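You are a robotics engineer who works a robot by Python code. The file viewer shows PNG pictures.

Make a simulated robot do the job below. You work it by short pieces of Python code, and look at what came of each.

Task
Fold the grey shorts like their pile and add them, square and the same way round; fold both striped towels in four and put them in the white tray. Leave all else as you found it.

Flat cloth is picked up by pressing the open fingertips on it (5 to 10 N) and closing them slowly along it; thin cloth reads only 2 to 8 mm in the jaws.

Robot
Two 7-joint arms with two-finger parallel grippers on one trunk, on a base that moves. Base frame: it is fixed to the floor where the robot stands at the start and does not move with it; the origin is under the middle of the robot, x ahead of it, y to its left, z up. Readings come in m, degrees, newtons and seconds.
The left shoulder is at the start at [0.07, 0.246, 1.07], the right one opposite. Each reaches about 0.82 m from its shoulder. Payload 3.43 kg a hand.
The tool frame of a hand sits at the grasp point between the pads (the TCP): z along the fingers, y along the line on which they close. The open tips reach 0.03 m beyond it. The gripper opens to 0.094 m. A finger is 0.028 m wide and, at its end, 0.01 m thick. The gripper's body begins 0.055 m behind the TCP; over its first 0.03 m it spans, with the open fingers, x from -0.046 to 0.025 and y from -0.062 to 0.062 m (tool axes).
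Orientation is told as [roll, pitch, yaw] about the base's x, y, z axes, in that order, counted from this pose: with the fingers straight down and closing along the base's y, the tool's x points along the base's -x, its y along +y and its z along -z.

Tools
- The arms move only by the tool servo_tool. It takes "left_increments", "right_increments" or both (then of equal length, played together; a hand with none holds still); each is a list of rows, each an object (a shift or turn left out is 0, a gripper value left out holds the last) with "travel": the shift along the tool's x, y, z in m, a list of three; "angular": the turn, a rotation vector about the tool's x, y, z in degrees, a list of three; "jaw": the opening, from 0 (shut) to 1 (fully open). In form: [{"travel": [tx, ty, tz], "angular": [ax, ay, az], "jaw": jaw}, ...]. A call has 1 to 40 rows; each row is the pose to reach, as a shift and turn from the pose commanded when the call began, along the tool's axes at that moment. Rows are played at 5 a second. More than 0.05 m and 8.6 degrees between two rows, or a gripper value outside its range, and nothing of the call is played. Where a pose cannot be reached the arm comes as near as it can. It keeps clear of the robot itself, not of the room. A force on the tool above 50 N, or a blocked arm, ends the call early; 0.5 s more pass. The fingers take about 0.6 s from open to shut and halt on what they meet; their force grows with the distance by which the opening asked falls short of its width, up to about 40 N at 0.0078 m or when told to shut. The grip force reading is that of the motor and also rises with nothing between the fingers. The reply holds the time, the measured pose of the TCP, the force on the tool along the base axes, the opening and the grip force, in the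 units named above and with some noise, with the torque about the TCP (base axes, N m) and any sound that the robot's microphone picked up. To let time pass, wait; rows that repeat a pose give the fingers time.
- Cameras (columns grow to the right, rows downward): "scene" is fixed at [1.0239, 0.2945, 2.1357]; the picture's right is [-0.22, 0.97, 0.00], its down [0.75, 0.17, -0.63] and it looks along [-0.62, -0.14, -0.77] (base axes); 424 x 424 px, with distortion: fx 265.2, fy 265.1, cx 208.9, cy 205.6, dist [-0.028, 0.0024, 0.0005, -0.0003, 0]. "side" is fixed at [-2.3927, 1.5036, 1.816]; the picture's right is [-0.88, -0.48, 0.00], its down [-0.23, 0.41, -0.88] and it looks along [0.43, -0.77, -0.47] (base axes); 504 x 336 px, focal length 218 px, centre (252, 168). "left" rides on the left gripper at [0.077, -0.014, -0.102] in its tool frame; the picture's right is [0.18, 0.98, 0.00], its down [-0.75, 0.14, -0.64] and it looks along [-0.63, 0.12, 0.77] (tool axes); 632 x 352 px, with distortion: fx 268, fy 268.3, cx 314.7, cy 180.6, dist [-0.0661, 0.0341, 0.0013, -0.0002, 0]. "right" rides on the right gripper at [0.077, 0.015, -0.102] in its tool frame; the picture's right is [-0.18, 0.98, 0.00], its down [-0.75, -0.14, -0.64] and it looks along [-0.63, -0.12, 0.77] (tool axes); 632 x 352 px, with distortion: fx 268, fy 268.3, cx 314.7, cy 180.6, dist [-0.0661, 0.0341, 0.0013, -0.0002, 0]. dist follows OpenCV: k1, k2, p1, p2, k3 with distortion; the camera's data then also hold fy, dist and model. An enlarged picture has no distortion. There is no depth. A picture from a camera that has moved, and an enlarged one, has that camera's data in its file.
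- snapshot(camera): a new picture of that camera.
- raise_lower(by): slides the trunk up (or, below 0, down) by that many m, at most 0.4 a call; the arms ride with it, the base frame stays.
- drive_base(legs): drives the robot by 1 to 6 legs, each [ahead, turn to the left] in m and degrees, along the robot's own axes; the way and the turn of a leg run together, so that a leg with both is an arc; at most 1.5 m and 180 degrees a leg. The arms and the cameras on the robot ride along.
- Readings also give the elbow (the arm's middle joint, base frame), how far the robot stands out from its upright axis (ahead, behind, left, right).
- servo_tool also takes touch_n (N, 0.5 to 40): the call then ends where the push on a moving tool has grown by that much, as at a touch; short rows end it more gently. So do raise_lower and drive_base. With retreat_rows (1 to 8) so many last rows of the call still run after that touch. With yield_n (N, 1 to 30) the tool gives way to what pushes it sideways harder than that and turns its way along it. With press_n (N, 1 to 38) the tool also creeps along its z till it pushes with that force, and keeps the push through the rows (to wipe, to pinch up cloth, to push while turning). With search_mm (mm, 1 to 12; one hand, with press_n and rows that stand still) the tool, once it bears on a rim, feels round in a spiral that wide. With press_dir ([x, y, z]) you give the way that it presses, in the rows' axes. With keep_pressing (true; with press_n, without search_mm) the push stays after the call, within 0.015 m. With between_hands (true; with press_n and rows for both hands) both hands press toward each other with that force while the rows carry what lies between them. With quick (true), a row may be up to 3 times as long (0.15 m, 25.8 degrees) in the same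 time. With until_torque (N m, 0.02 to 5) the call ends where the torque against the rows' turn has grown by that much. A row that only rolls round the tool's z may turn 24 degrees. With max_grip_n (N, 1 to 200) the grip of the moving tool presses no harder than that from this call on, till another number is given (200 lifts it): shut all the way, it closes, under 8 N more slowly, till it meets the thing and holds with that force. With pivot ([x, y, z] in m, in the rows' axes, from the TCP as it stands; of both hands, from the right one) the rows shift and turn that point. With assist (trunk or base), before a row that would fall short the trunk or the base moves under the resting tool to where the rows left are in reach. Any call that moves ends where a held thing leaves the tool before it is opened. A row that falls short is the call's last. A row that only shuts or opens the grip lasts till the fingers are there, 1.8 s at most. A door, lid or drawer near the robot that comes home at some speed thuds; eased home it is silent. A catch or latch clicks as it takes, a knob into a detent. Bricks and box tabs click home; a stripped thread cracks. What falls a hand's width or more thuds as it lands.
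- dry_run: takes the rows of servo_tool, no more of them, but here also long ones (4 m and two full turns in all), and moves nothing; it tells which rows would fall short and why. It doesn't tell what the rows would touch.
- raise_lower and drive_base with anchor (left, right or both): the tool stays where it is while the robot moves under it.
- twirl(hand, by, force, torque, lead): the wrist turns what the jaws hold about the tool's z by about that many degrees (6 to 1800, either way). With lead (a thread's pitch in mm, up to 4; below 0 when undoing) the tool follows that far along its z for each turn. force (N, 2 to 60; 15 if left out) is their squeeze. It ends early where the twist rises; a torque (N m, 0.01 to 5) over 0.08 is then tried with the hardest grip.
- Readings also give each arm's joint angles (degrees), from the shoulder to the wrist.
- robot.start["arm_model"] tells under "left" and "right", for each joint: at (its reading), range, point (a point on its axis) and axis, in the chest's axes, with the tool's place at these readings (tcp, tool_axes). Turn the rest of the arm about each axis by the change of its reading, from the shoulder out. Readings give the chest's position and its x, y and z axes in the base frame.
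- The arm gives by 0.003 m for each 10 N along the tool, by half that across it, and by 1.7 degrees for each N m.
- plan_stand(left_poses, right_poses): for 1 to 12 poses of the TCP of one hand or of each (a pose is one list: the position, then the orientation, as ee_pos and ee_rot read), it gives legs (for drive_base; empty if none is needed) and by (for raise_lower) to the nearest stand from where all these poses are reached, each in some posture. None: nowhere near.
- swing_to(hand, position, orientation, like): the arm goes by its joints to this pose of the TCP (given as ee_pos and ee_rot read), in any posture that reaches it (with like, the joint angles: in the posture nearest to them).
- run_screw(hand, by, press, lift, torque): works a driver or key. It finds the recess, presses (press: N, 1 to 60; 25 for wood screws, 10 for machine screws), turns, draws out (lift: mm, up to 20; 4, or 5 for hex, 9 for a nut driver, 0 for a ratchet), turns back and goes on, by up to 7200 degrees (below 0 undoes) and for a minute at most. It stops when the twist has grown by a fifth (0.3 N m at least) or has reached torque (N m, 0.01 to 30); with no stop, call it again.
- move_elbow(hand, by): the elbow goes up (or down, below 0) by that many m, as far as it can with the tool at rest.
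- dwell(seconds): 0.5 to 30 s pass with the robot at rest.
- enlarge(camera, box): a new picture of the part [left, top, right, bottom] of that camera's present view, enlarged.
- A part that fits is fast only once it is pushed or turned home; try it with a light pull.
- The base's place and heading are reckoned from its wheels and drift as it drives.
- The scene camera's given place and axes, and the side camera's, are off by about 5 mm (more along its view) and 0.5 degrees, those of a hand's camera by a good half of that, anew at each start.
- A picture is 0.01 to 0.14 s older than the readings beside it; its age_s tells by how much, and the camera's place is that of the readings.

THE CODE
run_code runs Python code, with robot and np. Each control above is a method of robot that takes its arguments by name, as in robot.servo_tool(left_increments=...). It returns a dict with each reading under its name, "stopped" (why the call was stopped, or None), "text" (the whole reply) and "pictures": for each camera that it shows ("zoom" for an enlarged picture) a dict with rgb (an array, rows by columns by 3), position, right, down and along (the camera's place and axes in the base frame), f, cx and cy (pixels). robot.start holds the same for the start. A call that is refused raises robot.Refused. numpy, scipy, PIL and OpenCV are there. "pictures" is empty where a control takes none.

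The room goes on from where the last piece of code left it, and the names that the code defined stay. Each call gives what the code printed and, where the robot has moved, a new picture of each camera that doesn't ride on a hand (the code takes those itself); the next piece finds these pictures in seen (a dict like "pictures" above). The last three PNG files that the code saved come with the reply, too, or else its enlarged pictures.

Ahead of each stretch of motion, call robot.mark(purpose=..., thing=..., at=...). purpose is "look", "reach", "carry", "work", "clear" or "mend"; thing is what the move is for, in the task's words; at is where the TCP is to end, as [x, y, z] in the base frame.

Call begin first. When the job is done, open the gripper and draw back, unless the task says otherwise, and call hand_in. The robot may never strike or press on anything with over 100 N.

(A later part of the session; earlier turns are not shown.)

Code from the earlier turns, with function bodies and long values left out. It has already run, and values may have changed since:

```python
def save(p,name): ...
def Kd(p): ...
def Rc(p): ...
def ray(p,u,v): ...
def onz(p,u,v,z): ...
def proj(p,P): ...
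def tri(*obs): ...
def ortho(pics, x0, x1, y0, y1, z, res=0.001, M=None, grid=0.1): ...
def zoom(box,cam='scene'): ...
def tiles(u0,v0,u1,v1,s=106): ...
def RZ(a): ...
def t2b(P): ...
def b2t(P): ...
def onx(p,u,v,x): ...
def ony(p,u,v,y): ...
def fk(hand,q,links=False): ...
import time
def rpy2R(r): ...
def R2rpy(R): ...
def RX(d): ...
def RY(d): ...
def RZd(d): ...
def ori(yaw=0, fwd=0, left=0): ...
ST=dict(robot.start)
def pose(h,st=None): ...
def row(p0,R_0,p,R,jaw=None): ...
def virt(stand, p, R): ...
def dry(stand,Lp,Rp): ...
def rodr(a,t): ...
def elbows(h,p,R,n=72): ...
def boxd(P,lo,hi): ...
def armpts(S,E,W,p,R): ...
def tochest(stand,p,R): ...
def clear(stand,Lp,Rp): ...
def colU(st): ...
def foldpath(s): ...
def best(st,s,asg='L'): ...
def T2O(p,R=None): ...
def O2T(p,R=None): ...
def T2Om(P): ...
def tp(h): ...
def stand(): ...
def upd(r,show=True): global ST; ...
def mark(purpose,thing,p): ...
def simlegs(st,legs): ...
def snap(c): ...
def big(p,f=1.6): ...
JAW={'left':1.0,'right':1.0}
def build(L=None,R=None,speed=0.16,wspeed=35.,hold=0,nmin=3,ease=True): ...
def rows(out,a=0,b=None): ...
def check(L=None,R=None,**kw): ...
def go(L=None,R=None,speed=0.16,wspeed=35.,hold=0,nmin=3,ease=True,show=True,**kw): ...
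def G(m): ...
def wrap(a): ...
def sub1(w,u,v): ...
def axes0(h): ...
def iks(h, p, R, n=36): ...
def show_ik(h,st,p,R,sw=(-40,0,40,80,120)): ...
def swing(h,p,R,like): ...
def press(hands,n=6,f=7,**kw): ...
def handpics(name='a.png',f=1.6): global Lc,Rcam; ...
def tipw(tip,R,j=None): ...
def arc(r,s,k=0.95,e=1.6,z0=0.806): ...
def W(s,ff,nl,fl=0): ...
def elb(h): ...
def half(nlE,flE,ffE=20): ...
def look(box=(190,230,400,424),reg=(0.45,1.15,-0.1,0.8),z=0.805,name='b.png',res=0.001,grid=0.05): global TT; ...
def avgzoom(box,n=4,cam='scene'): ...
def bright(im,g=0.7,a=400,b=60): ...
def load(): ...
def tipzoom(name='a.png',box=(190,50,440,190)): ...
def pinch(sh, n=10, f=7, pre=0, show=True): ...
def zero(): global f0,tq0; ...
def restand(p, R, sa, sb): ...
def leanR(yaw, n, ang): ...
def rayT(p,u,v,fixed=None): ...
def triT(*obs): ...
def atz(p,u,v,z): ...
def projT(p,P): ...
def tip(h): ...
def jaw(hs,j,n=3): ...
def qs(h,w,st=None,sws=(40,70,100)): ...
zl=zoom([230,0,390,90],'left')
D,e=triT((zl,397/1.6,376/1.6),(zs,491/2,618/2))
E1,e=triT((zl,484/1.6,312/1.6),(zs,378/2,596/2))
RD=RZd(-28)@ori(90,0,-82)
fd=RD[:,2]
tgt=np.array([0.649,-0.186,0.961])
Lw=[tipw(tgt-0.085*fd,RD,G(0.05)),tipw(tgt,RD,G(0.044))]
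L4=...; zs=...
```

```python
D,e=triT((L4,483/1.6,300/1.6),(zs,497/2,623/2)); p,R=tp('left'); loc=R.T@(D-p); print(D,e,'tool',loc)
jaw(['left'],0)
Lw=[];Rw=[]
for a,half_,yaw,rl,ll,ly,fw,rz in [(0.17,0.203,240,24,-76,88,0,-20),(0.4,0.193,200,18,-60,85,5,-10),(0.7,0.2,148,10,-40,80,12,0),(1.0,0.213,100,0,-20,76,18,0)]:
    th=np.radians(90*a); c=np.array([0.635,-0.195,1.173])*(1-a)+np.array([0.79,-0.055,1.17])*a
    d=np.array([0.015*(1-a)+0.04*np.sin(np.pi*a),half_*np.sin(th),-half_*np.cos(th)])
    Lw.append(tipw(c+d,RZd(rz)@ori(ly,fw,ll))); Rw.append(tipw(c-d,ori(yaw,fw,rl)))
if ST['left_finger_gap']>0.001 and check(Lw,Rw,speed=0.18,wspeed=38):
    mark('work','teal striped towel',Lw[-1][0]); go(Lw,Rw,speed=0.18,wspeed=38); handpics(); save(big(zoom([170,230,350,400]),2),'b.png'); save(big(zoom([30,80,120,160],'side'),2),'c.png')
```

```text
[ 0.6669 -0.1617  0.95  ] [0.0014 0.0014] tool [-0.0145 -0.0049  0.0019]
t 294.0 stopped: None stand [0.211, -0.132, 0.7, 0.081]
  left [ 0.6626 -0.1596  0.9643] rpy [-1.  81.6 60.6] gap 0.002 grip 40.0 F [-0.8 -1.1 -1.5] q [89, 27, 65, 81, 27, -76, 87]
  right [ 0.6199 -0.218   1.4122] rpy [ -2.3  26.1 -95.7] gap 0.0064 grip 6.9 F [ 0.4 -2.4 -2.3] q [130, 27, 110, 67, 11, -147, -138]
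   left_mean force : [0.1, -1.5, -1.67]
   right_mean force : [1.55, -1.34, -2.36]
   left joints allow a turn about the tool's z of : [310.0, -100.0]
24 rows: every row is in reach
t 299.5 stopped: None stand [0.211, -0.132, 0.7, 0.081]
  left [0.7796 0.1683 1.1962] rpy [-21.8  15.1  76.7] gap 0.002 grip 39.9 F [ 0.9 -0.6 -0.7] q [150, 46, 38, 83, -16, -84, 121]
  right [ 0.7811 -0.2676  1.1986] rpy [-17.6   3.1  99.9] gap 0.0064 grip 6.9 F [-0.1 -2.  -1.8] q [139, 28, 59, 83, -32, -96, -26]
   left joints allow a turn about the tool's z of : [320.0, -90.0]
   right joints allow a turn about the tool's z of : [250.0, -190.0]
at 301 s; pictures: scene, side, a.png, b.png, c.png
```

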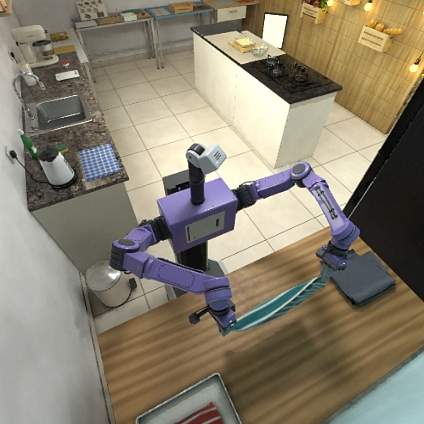

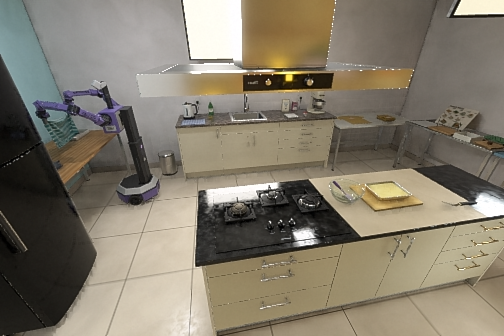

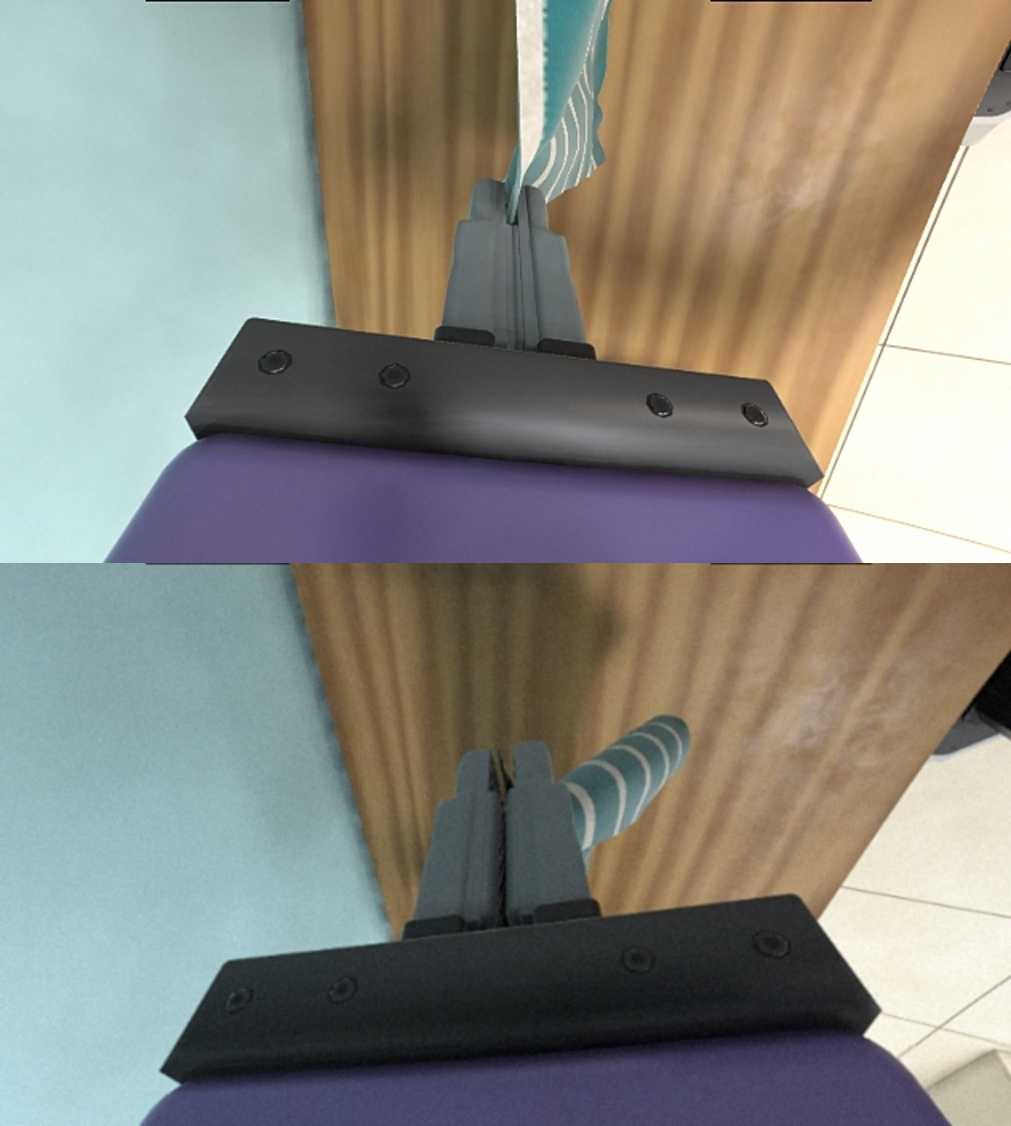

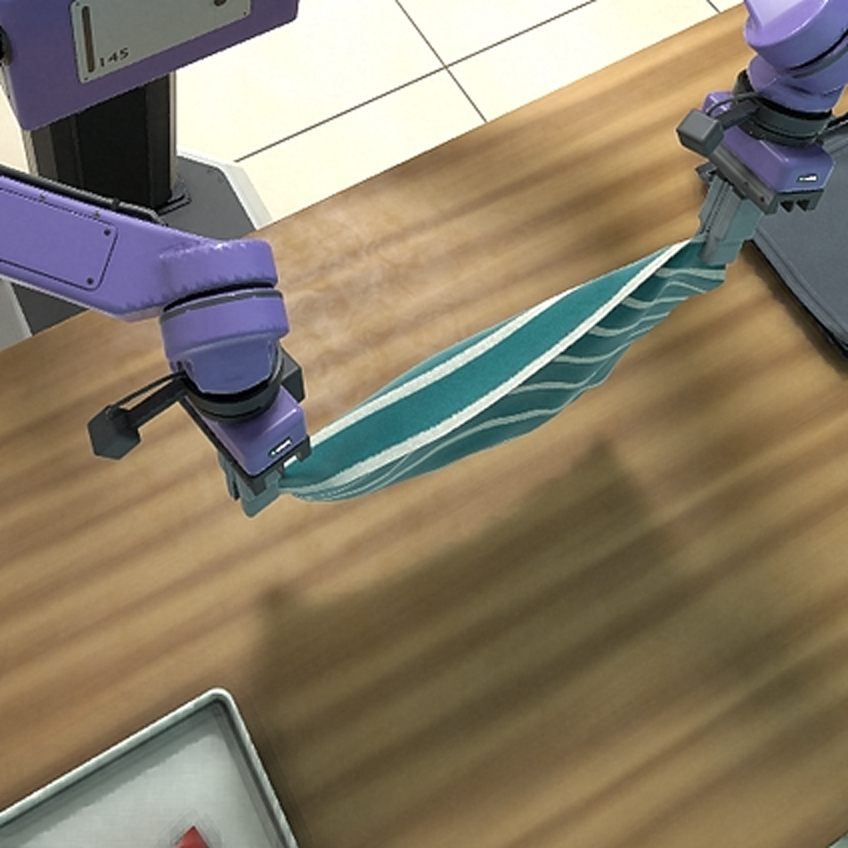

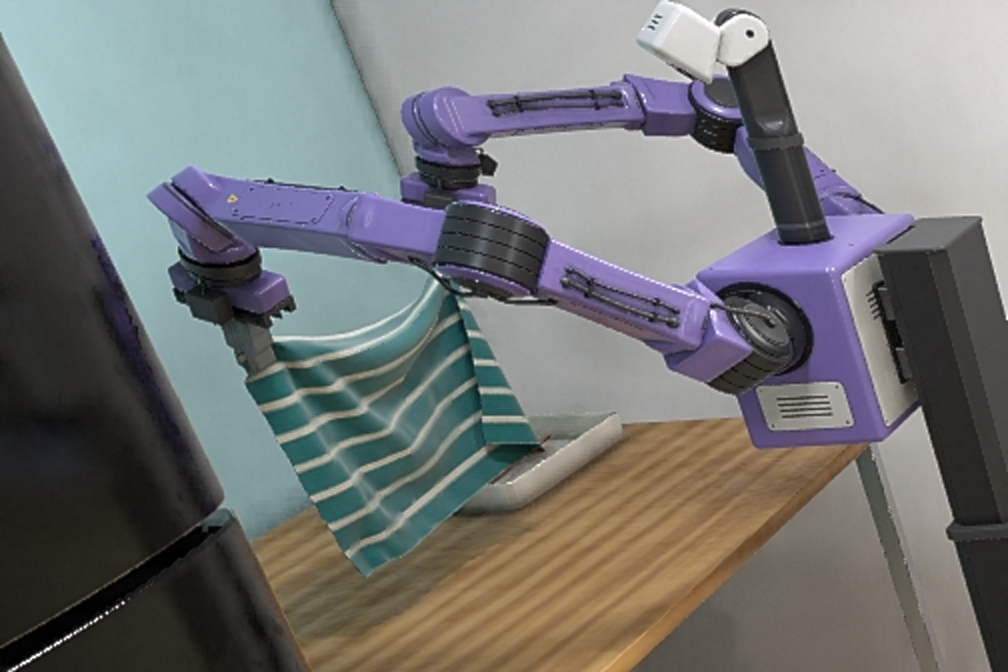

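```python
print(stand(), tip('left'), tip('right'), JAW)
handpics()
zoom((120,200,360,424),'scene')
```

```text
(np.float64(0.211), np.float64(-0.132), np.float64(0.7), 0.081) [0.7888 0.1586 1.1693] [ 0.7903 -0.2675  1.17  ] {'left': np.float64(0.0), 'right': np.float64(0.0)}
at 304 s; pictures: a.png
```

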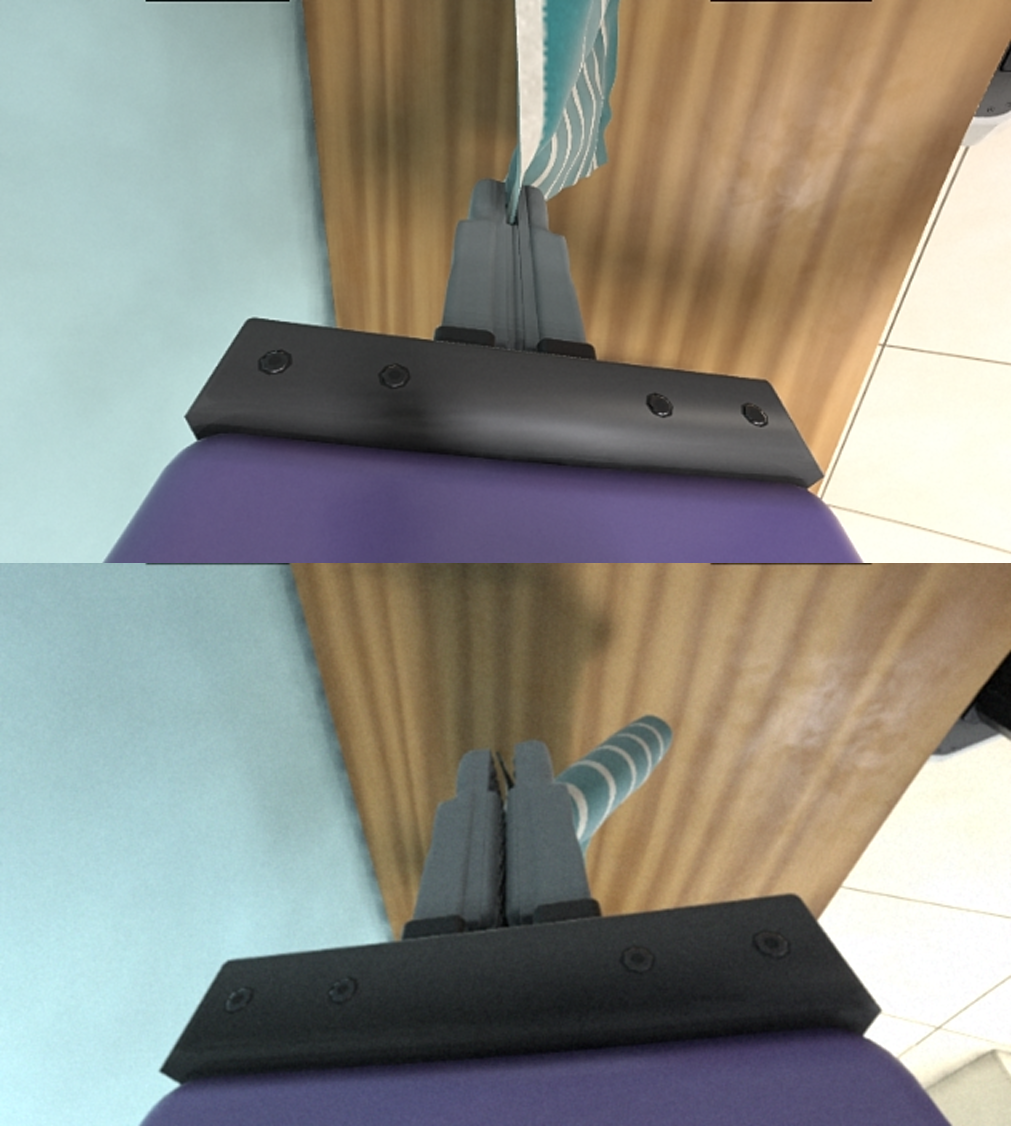

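```python
s=snap('scene'); save(big(s,2),'a.png')
s2=snap('side'); save(big(s2,2),'b.png')
```

```text
at 308 s; pictures: a.png, b.png
```

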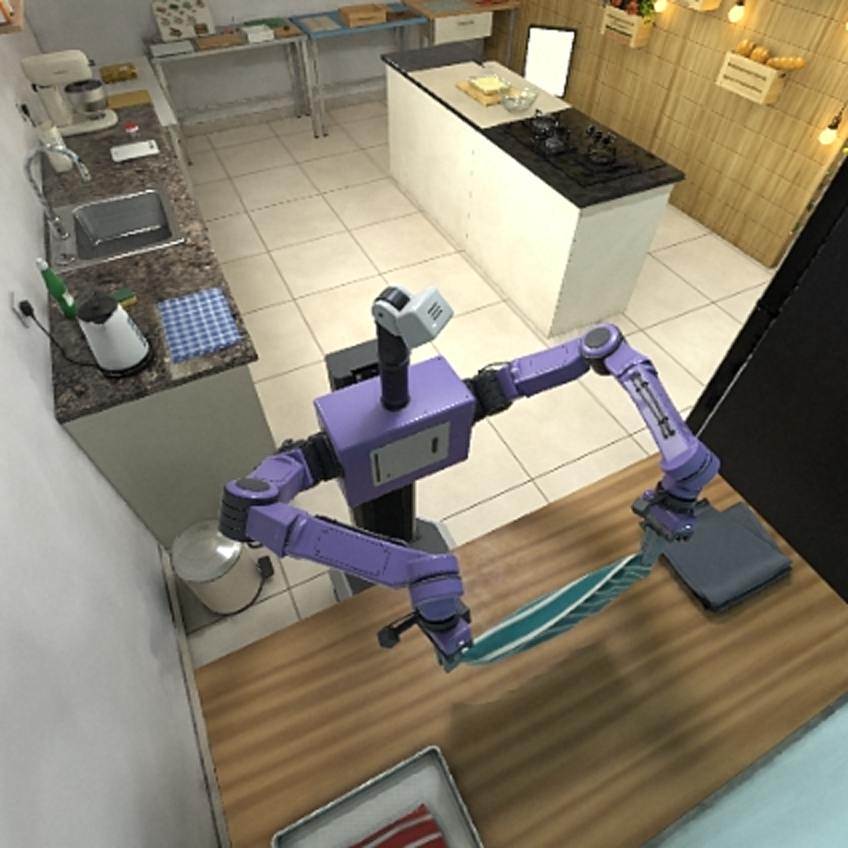

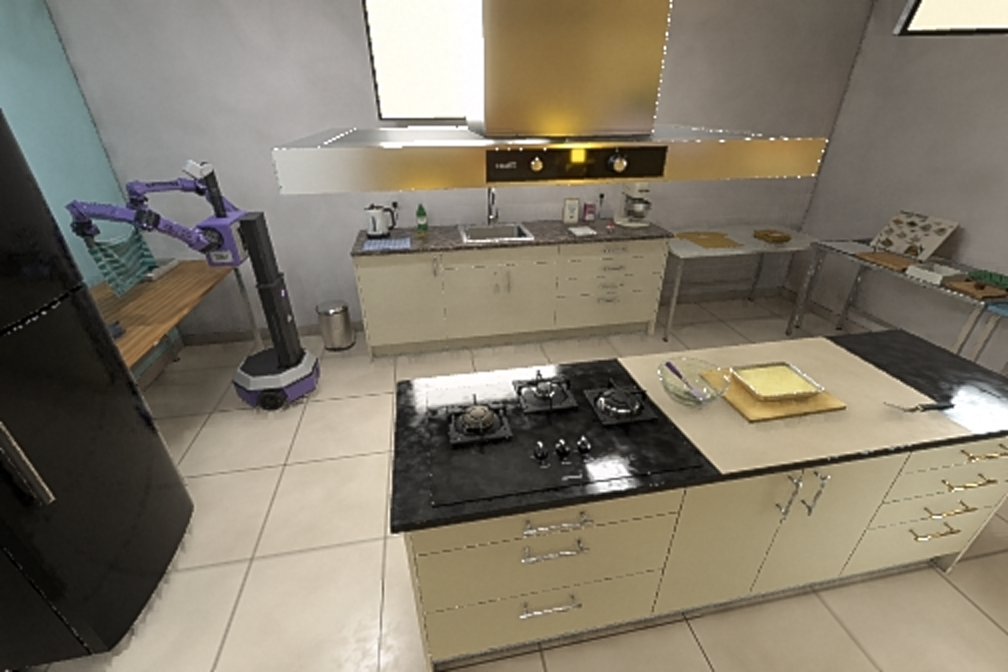

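```python
save(big(avgzoom((200,255,345,350)),2),'a.png')
save(big(avgzoom((25,100,105,160),cam='side'),2),'b.png')
save(big(avgzoom((280,40,440,170),cam='right'),1.5),'c.png')
```

```text
at 312 s; pictures: a.png, b.png, c.png
```

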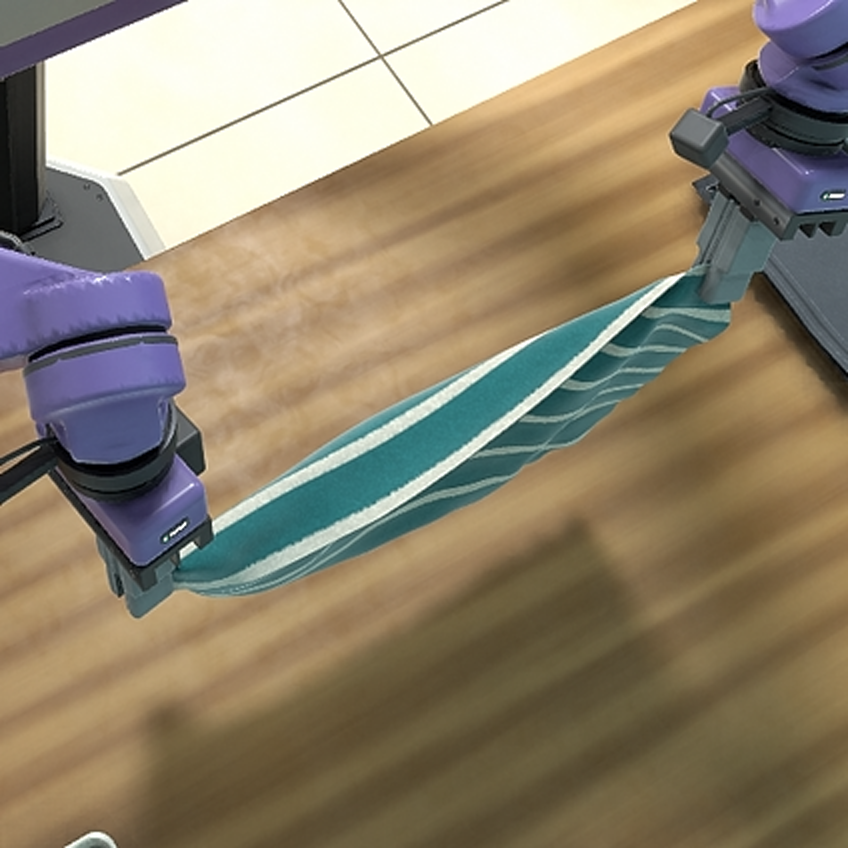

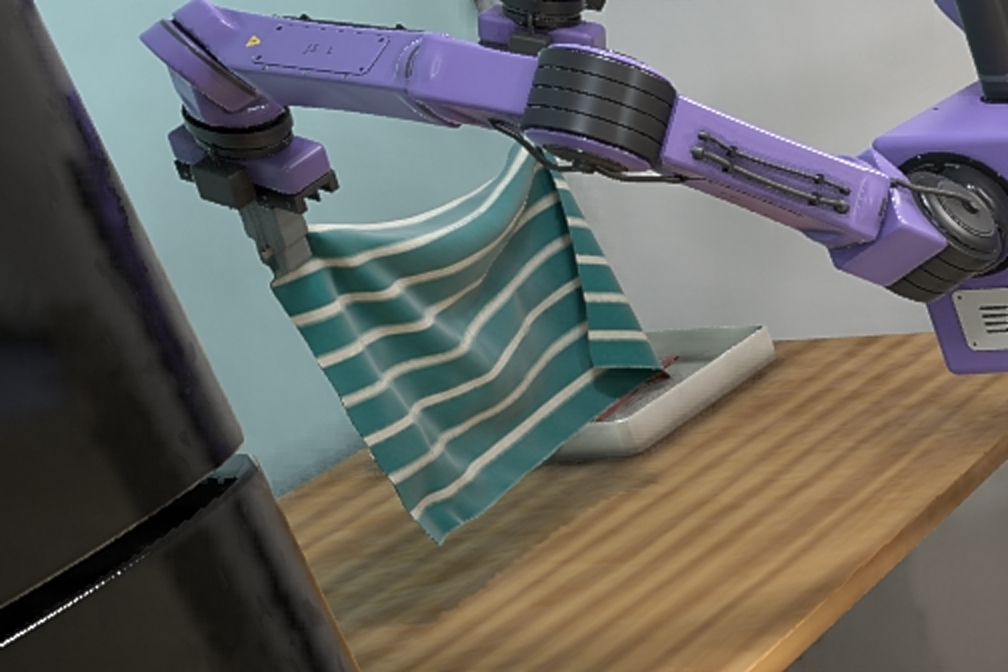

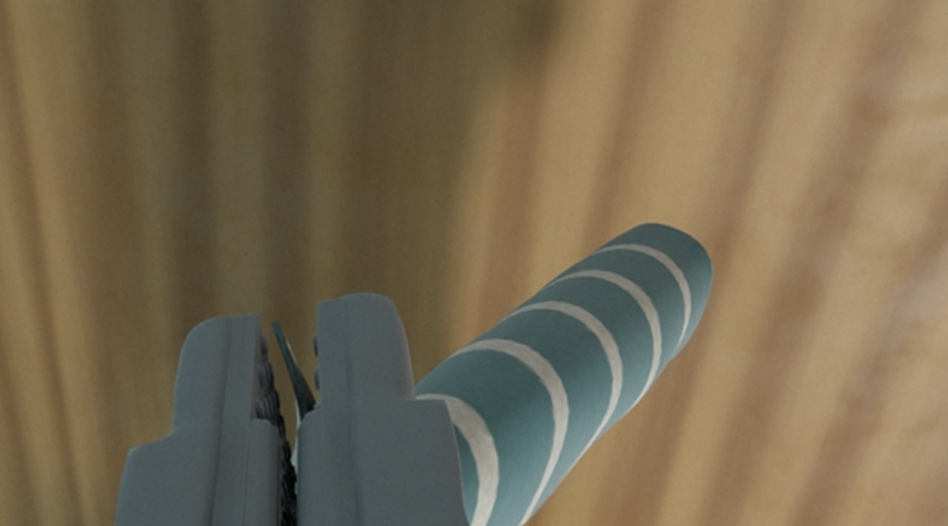

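```python
print({k:ST[k] for k in ST if 'force' in k or 'grip' in k or 'open' in k})
L=[tipw((0.79,0.168,1.165),ori(82,18,-20))]; R=[tipw((0.79,-0.273,1.175),ori(100,18,-15))]
if check(L,R,speed=0.05,wspeed=20):
    mark('work','teal striped towel',L[-1][0]); go(L,R,speed=0.05,wspeed=20,hold=2)
save(big(avgzoom((200,255,345,350)),2),'a.png')
save(big(avgzoom((25,100,105,160),cam='side'),2),'b.png')
handpics('c.png')
```

```text
{'left_wrist_force': [1.1, 0.1, -0.7], 'left_grip_force': 39.9, 'right_wrist_force': [1.2, -1.6, -1.8], 'right_grip_force': 6.9, 'left_mean force': [0.1, -1.5, -1.67], 'right_mean force': [1.55, -1.34, -2.36]}
6 rows: every row is in reach
t 316.6 stopped: None stand [0.211, -0.132, 0.7, 0.081]
  left [0.7809 0.1776 1.1924] rpy [-20.8  17.4  81.8] gap 0.002 grip 39.4 F [ 1. -1.  0.] q [151, 47, 36, 83, -16, -83, 124]
  right [ 0.7807 -0.2653  1.2024] rpy [-15.5  17.9  99.9] gap 0.0064 grip 6.9 F [-1.2 -1.2 -1.8] q [142, 18, 54, 80, -31, -104, -23]
   left_mean force : [1.44, -0.19, 0.07]
   right_mean force : [-0.07, -1.96, -1.56]
   left joints allow a turn about the tool's z of : [320.0, -90.0]
   right joints allow a turn about the tool's z of : [230.0, -190.0]
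at 318 s; pictures: scene, side, a.png, b.png, c.png
```

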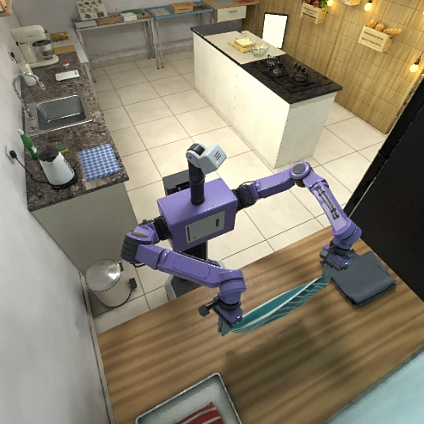

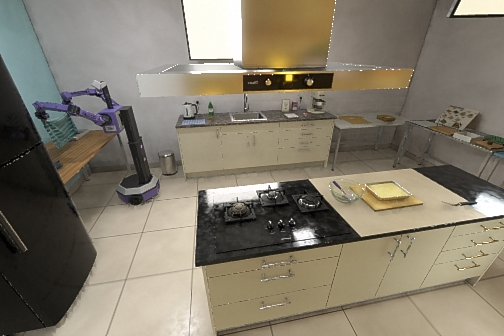

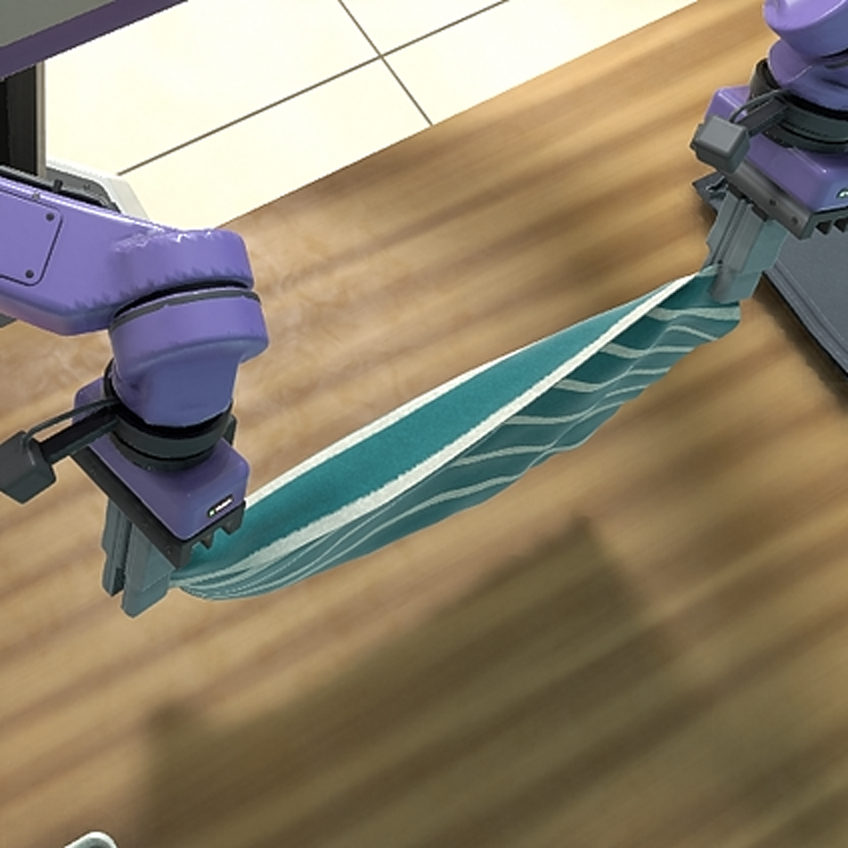

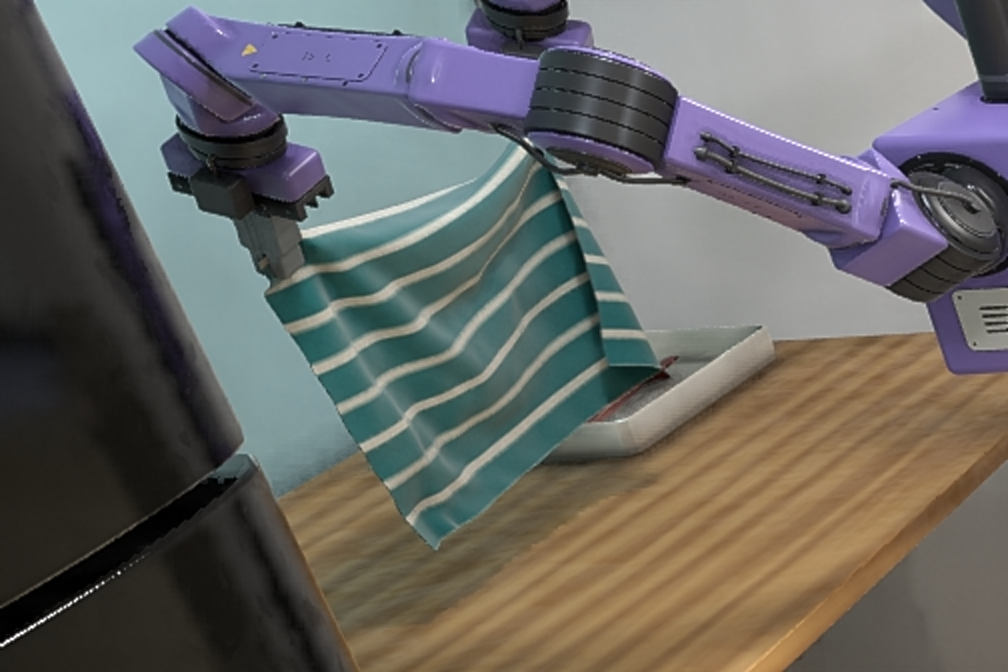

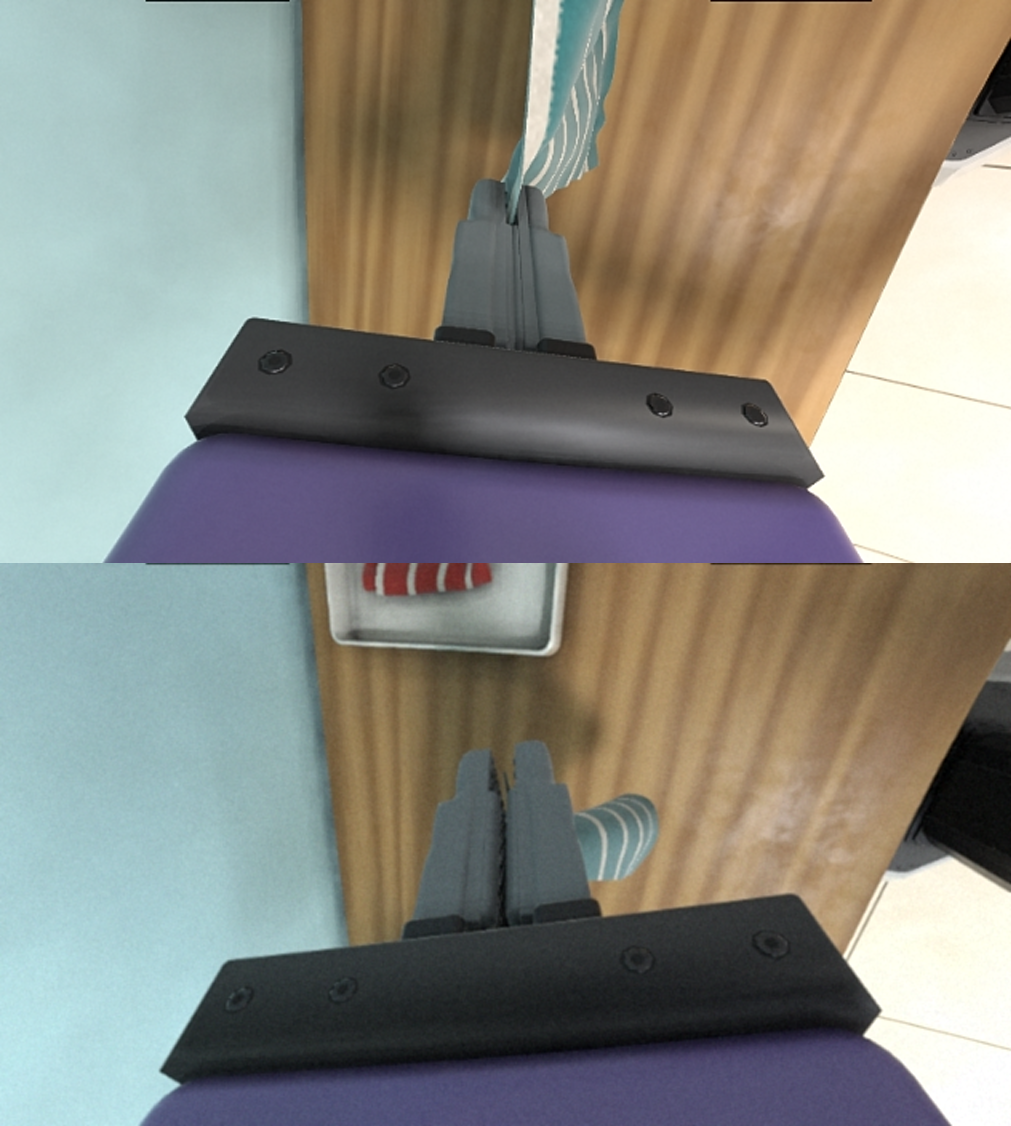

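```python
save(bright(big(avgzoom((270,100,430,240),cam='right'),1.6)) if False else big(avgzoom((270,100,430,240),cam='right'),1.6),'c.png')
save(big(avgzoom((212,305,262,345)),2),'a.png')
save(big(avgzoom((58,105,88,140),cam='side'),2),'b.png')
```

```text
at 322 s; pictures: c.png, a.png, b.png
```

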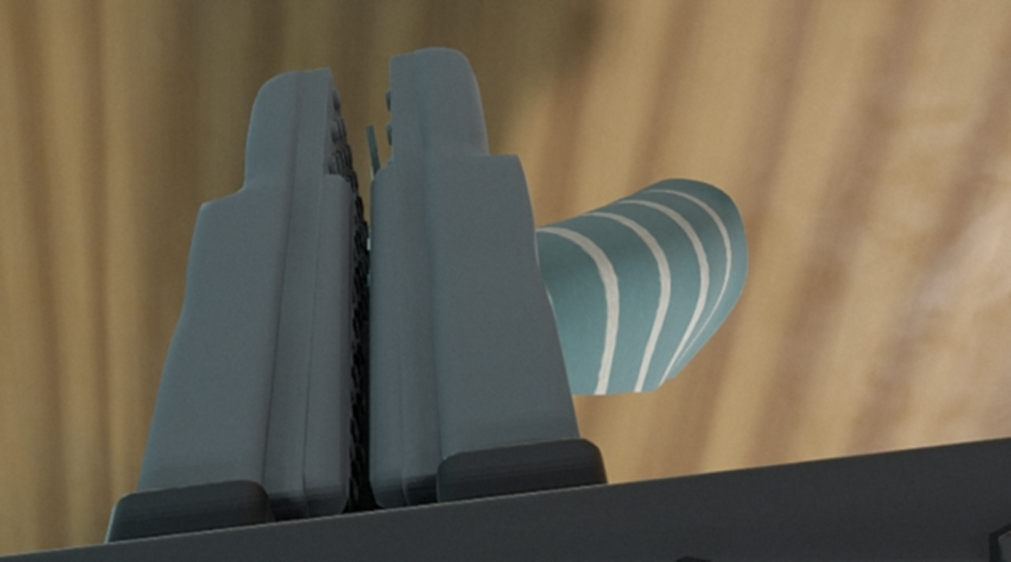

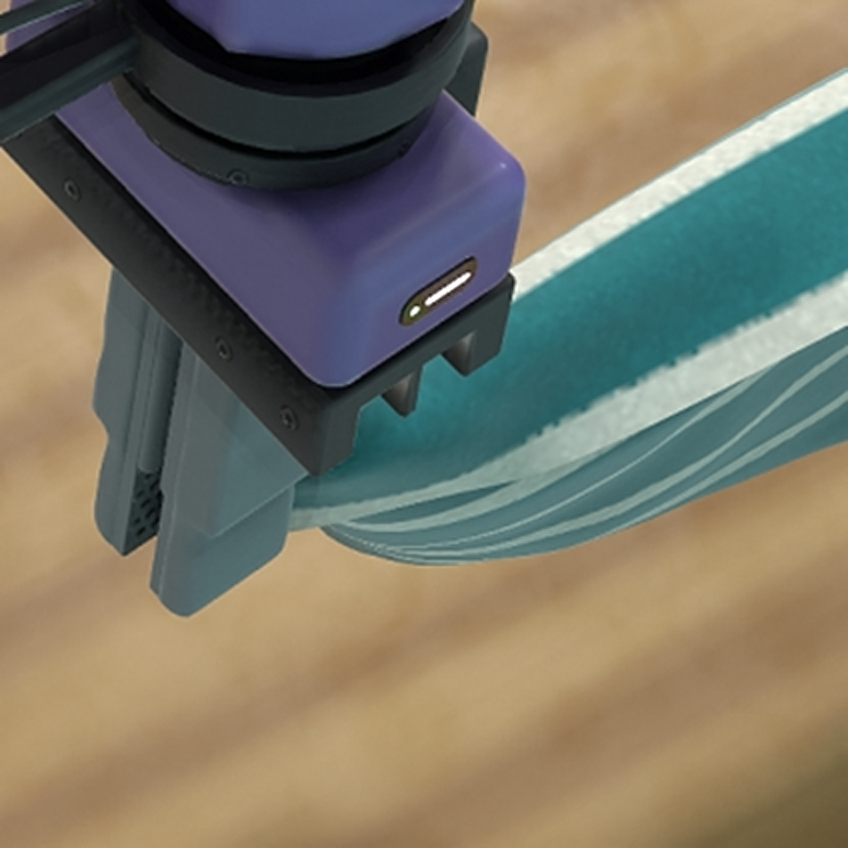

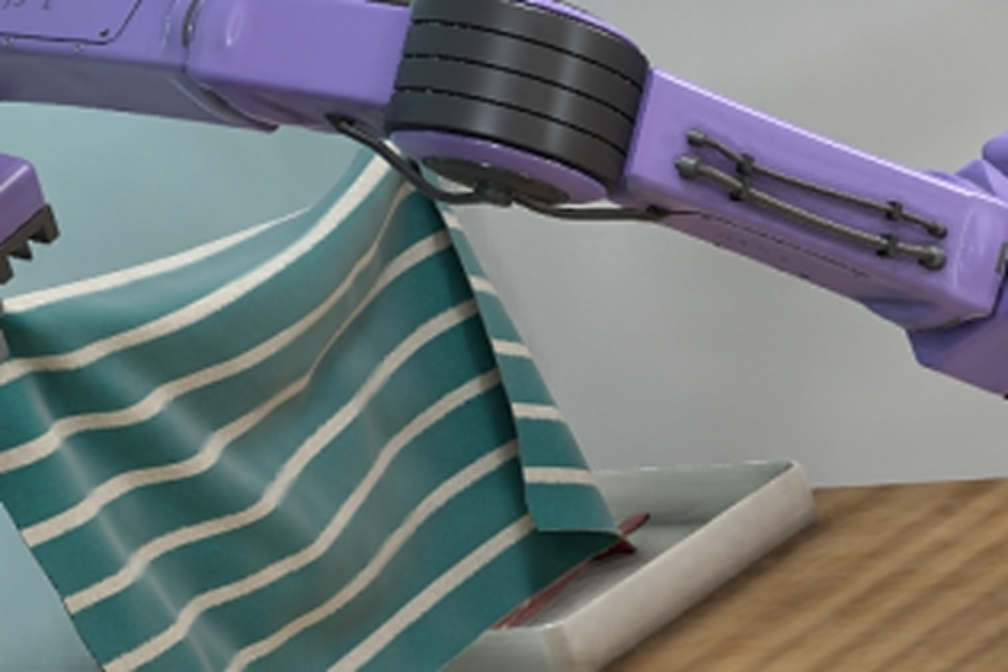

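```python
ZS=avgzoom((25,100,105,160),cam='side'); ZC=avgzoom((200,255,345,350))
print(ZS['rgb'].shape,ZC['rgb'].shape)
ZL=avgzoom((280,0,440,140),cam='left'); save(big(ZL,1.6),'c.png'); print(ZL['rgb'].shape)
ZS2=avgzoom((42,108,84,146),cam='side'); save(big(ZS2,2.2),'b.png')
```

```text
(336, 504, 3) (424, 424, 3)
(351, 632, 3)
at 326 s; pictures: c.png, b.png
```

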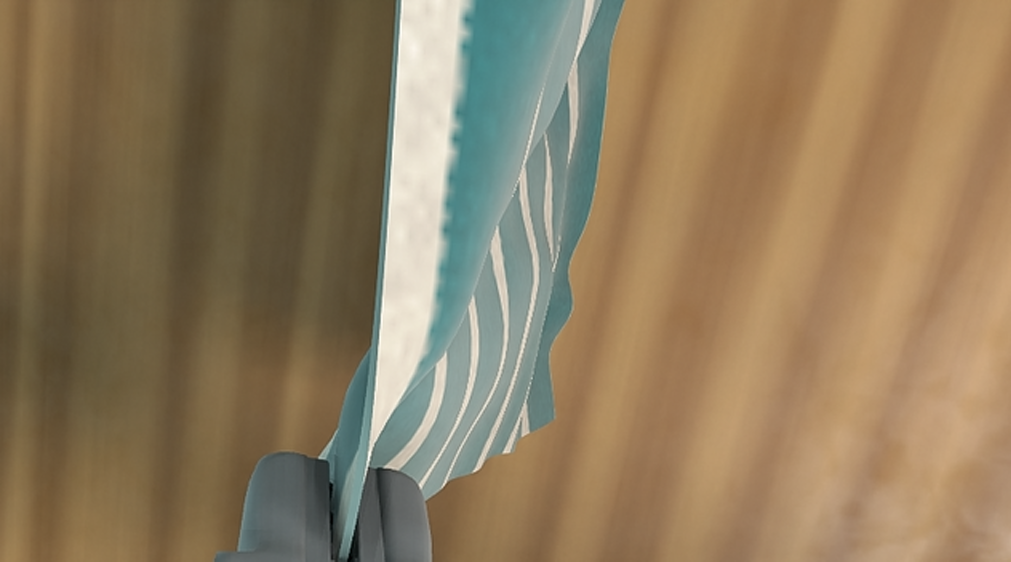

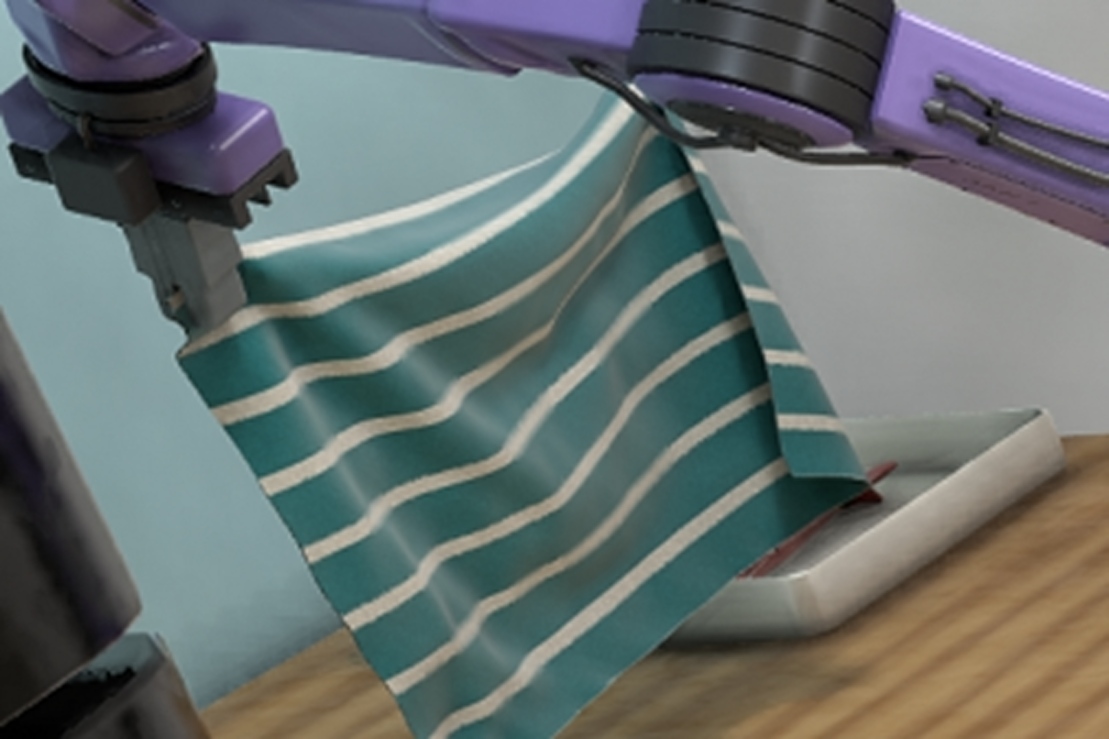

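```python
def onU(p,u,v,U):
    o,w=rayT(p,u,v); return o+w*(U-o[0])/w[0]
# left-bottom corner
print('LB',triT((ZS,436/2,548/2),(ZL,555/1.6,419/1.6)))
# left tip in side view for offset
print('Ltip',onU(ZS2,195/2.2,345/2.2,0.79), tip('left'))
for z in (0.85,0.87,0.89,0.91):
    print(z,'RB corner',atz(ZS2,792/2.2,476/2.2,z).round(3),'fold',atz(ZS2,868/2.2,484/2.2,z).round(3),'Rcam', atz(Rcam,655/1.6,(810-563)/1.6,z).round(3),atz(Rcam,640/1.6,(870-563)/1.6,z).round(3),atz(Rcam,590/1.6,(880-563)/1.6,z).round(3),atz(Rcam,635/1.6,(794-563)/1.6,z).round(3))
# second stripe on U=0.79
for u,v in [(180,352),(245,318),(320,298),(400,272),(480,235),(550,190),(600,135),(630,95)]:
    print(onU(ZS2,u/2.2,v/2.2,0.79).round(3))
print(rayT(ZS2,250,160))
```

```text
LB (array([0.7734, 0.1526, 0.8889]), array([0.0074, 0.0074]))
Ltip [0.79   0.1672 1.154 ] [0.7903 0.1678 1.1656]
0.85 RB corner [ 0.957 -0.56   0.85 ] fold [ 0.896 -0.532  0.85 ] Rcam [ 0.716 -0.17   0.85 ] [ 0.717 -0.096  0.85 ] [ 0.771 -0.07   0.85 ] [ 0.74  -0.184  0.85 ]
0.87 RB corner [ 0.919 -0.493  0.87 ] fold [ 0.859 -0.465  0.87 ] Rcam [ 0.717 -0.176  0.87 ] [ 0.718 -0.106  0.87 ] [ 0.77  -0.081  0.87 ] [ 0.74 -0.19  0.87]
0.89 RB corner [ 0.88  -0.426  0.89 ] fold [ 0.821 -0.399  0.89 ] Rcam [ 0.718 -0.183  0.89 ] [ 0.72  -0.115  0.89 ] [ 0.769 -0.091  0.89 ] [ 0.74  -0.195  0.89 ]
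0.91 RB corner [ 0.841 -0.359  0.91 ] fold [ 0.784 -0.332  0.91 ] Rcam [ 0.72  -0.189  0.91 ] [ 0.721 -0.125  0.91 ] [ 0.768 -0.102  0.91 ] [ 0.741 -0.201  0.91 ]
[0.79  0.179 1.154]
[0.79  0.125 1.156]
[0.79  0.065 1.15 ]
[ 0.79  -0.003  1.145]
[ 0.79  -0.079  1.145]
[ 0.79  -0.154  1.151]
[ 0.79  -0.218  1.168]
[ 0.79  -0.26   1.182]
(array([-0.9086,  2.6759,  1.816 ]), array([ 0.5092, -0.8311, -0.2235]))
at 326 s; pictures: none, as the robot has not moved
```

```python
L=[tipw((0.79,0.168,1.150),ori(82,18,-20))]; R=[tipw((0.79,-0.266,1.080),ori(130,18,-15))]
if check(L,R,speed=0.10,wspeed=30):
    mark('work','teal striped towel',R[-1][0]); go(L,R,speed=0.10,wspeed=30,hold=2)
save(big(avgzoom((200,255,345,350)),2),'a.png')
save(big(avgzoom((30,105,100,160),cam='side'),2),'b.png')
handpics('c.png')
```

```text
8 rows: every row is in reach
t 330.7 stopped: None stand [0.211, -0.132, 0.7, 0.08]
  left [0.7811 0.1783 1.1764] rpy [-20.8  17.4  81.8] gap 0.002 grip 40.4 F [ 0.8 -0.5  0.2] q [150, 48, 35, 84, -18, -81, 123]
  right [ 0.7808 -0.2584  1.1077] rpy [ -3.6  22.7 131.5] gap 0.0064 grip 6.5 F [-1.7 -1.1 -1.6] q [131, 23, 59, 88, -45, -99, -46]
   left_mean force : [1.23, 0.15, 0.26]
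   right_mean force : [-0.23, -1.76, -1.87]
   left joints allow a turn about the tool's z of : [320.0, -90.0]
   right joints allow a turn about the tool's z of : [250.0, -160.0]
at 332 s; pictures: scene, side, a.png, b.png, c.png
```

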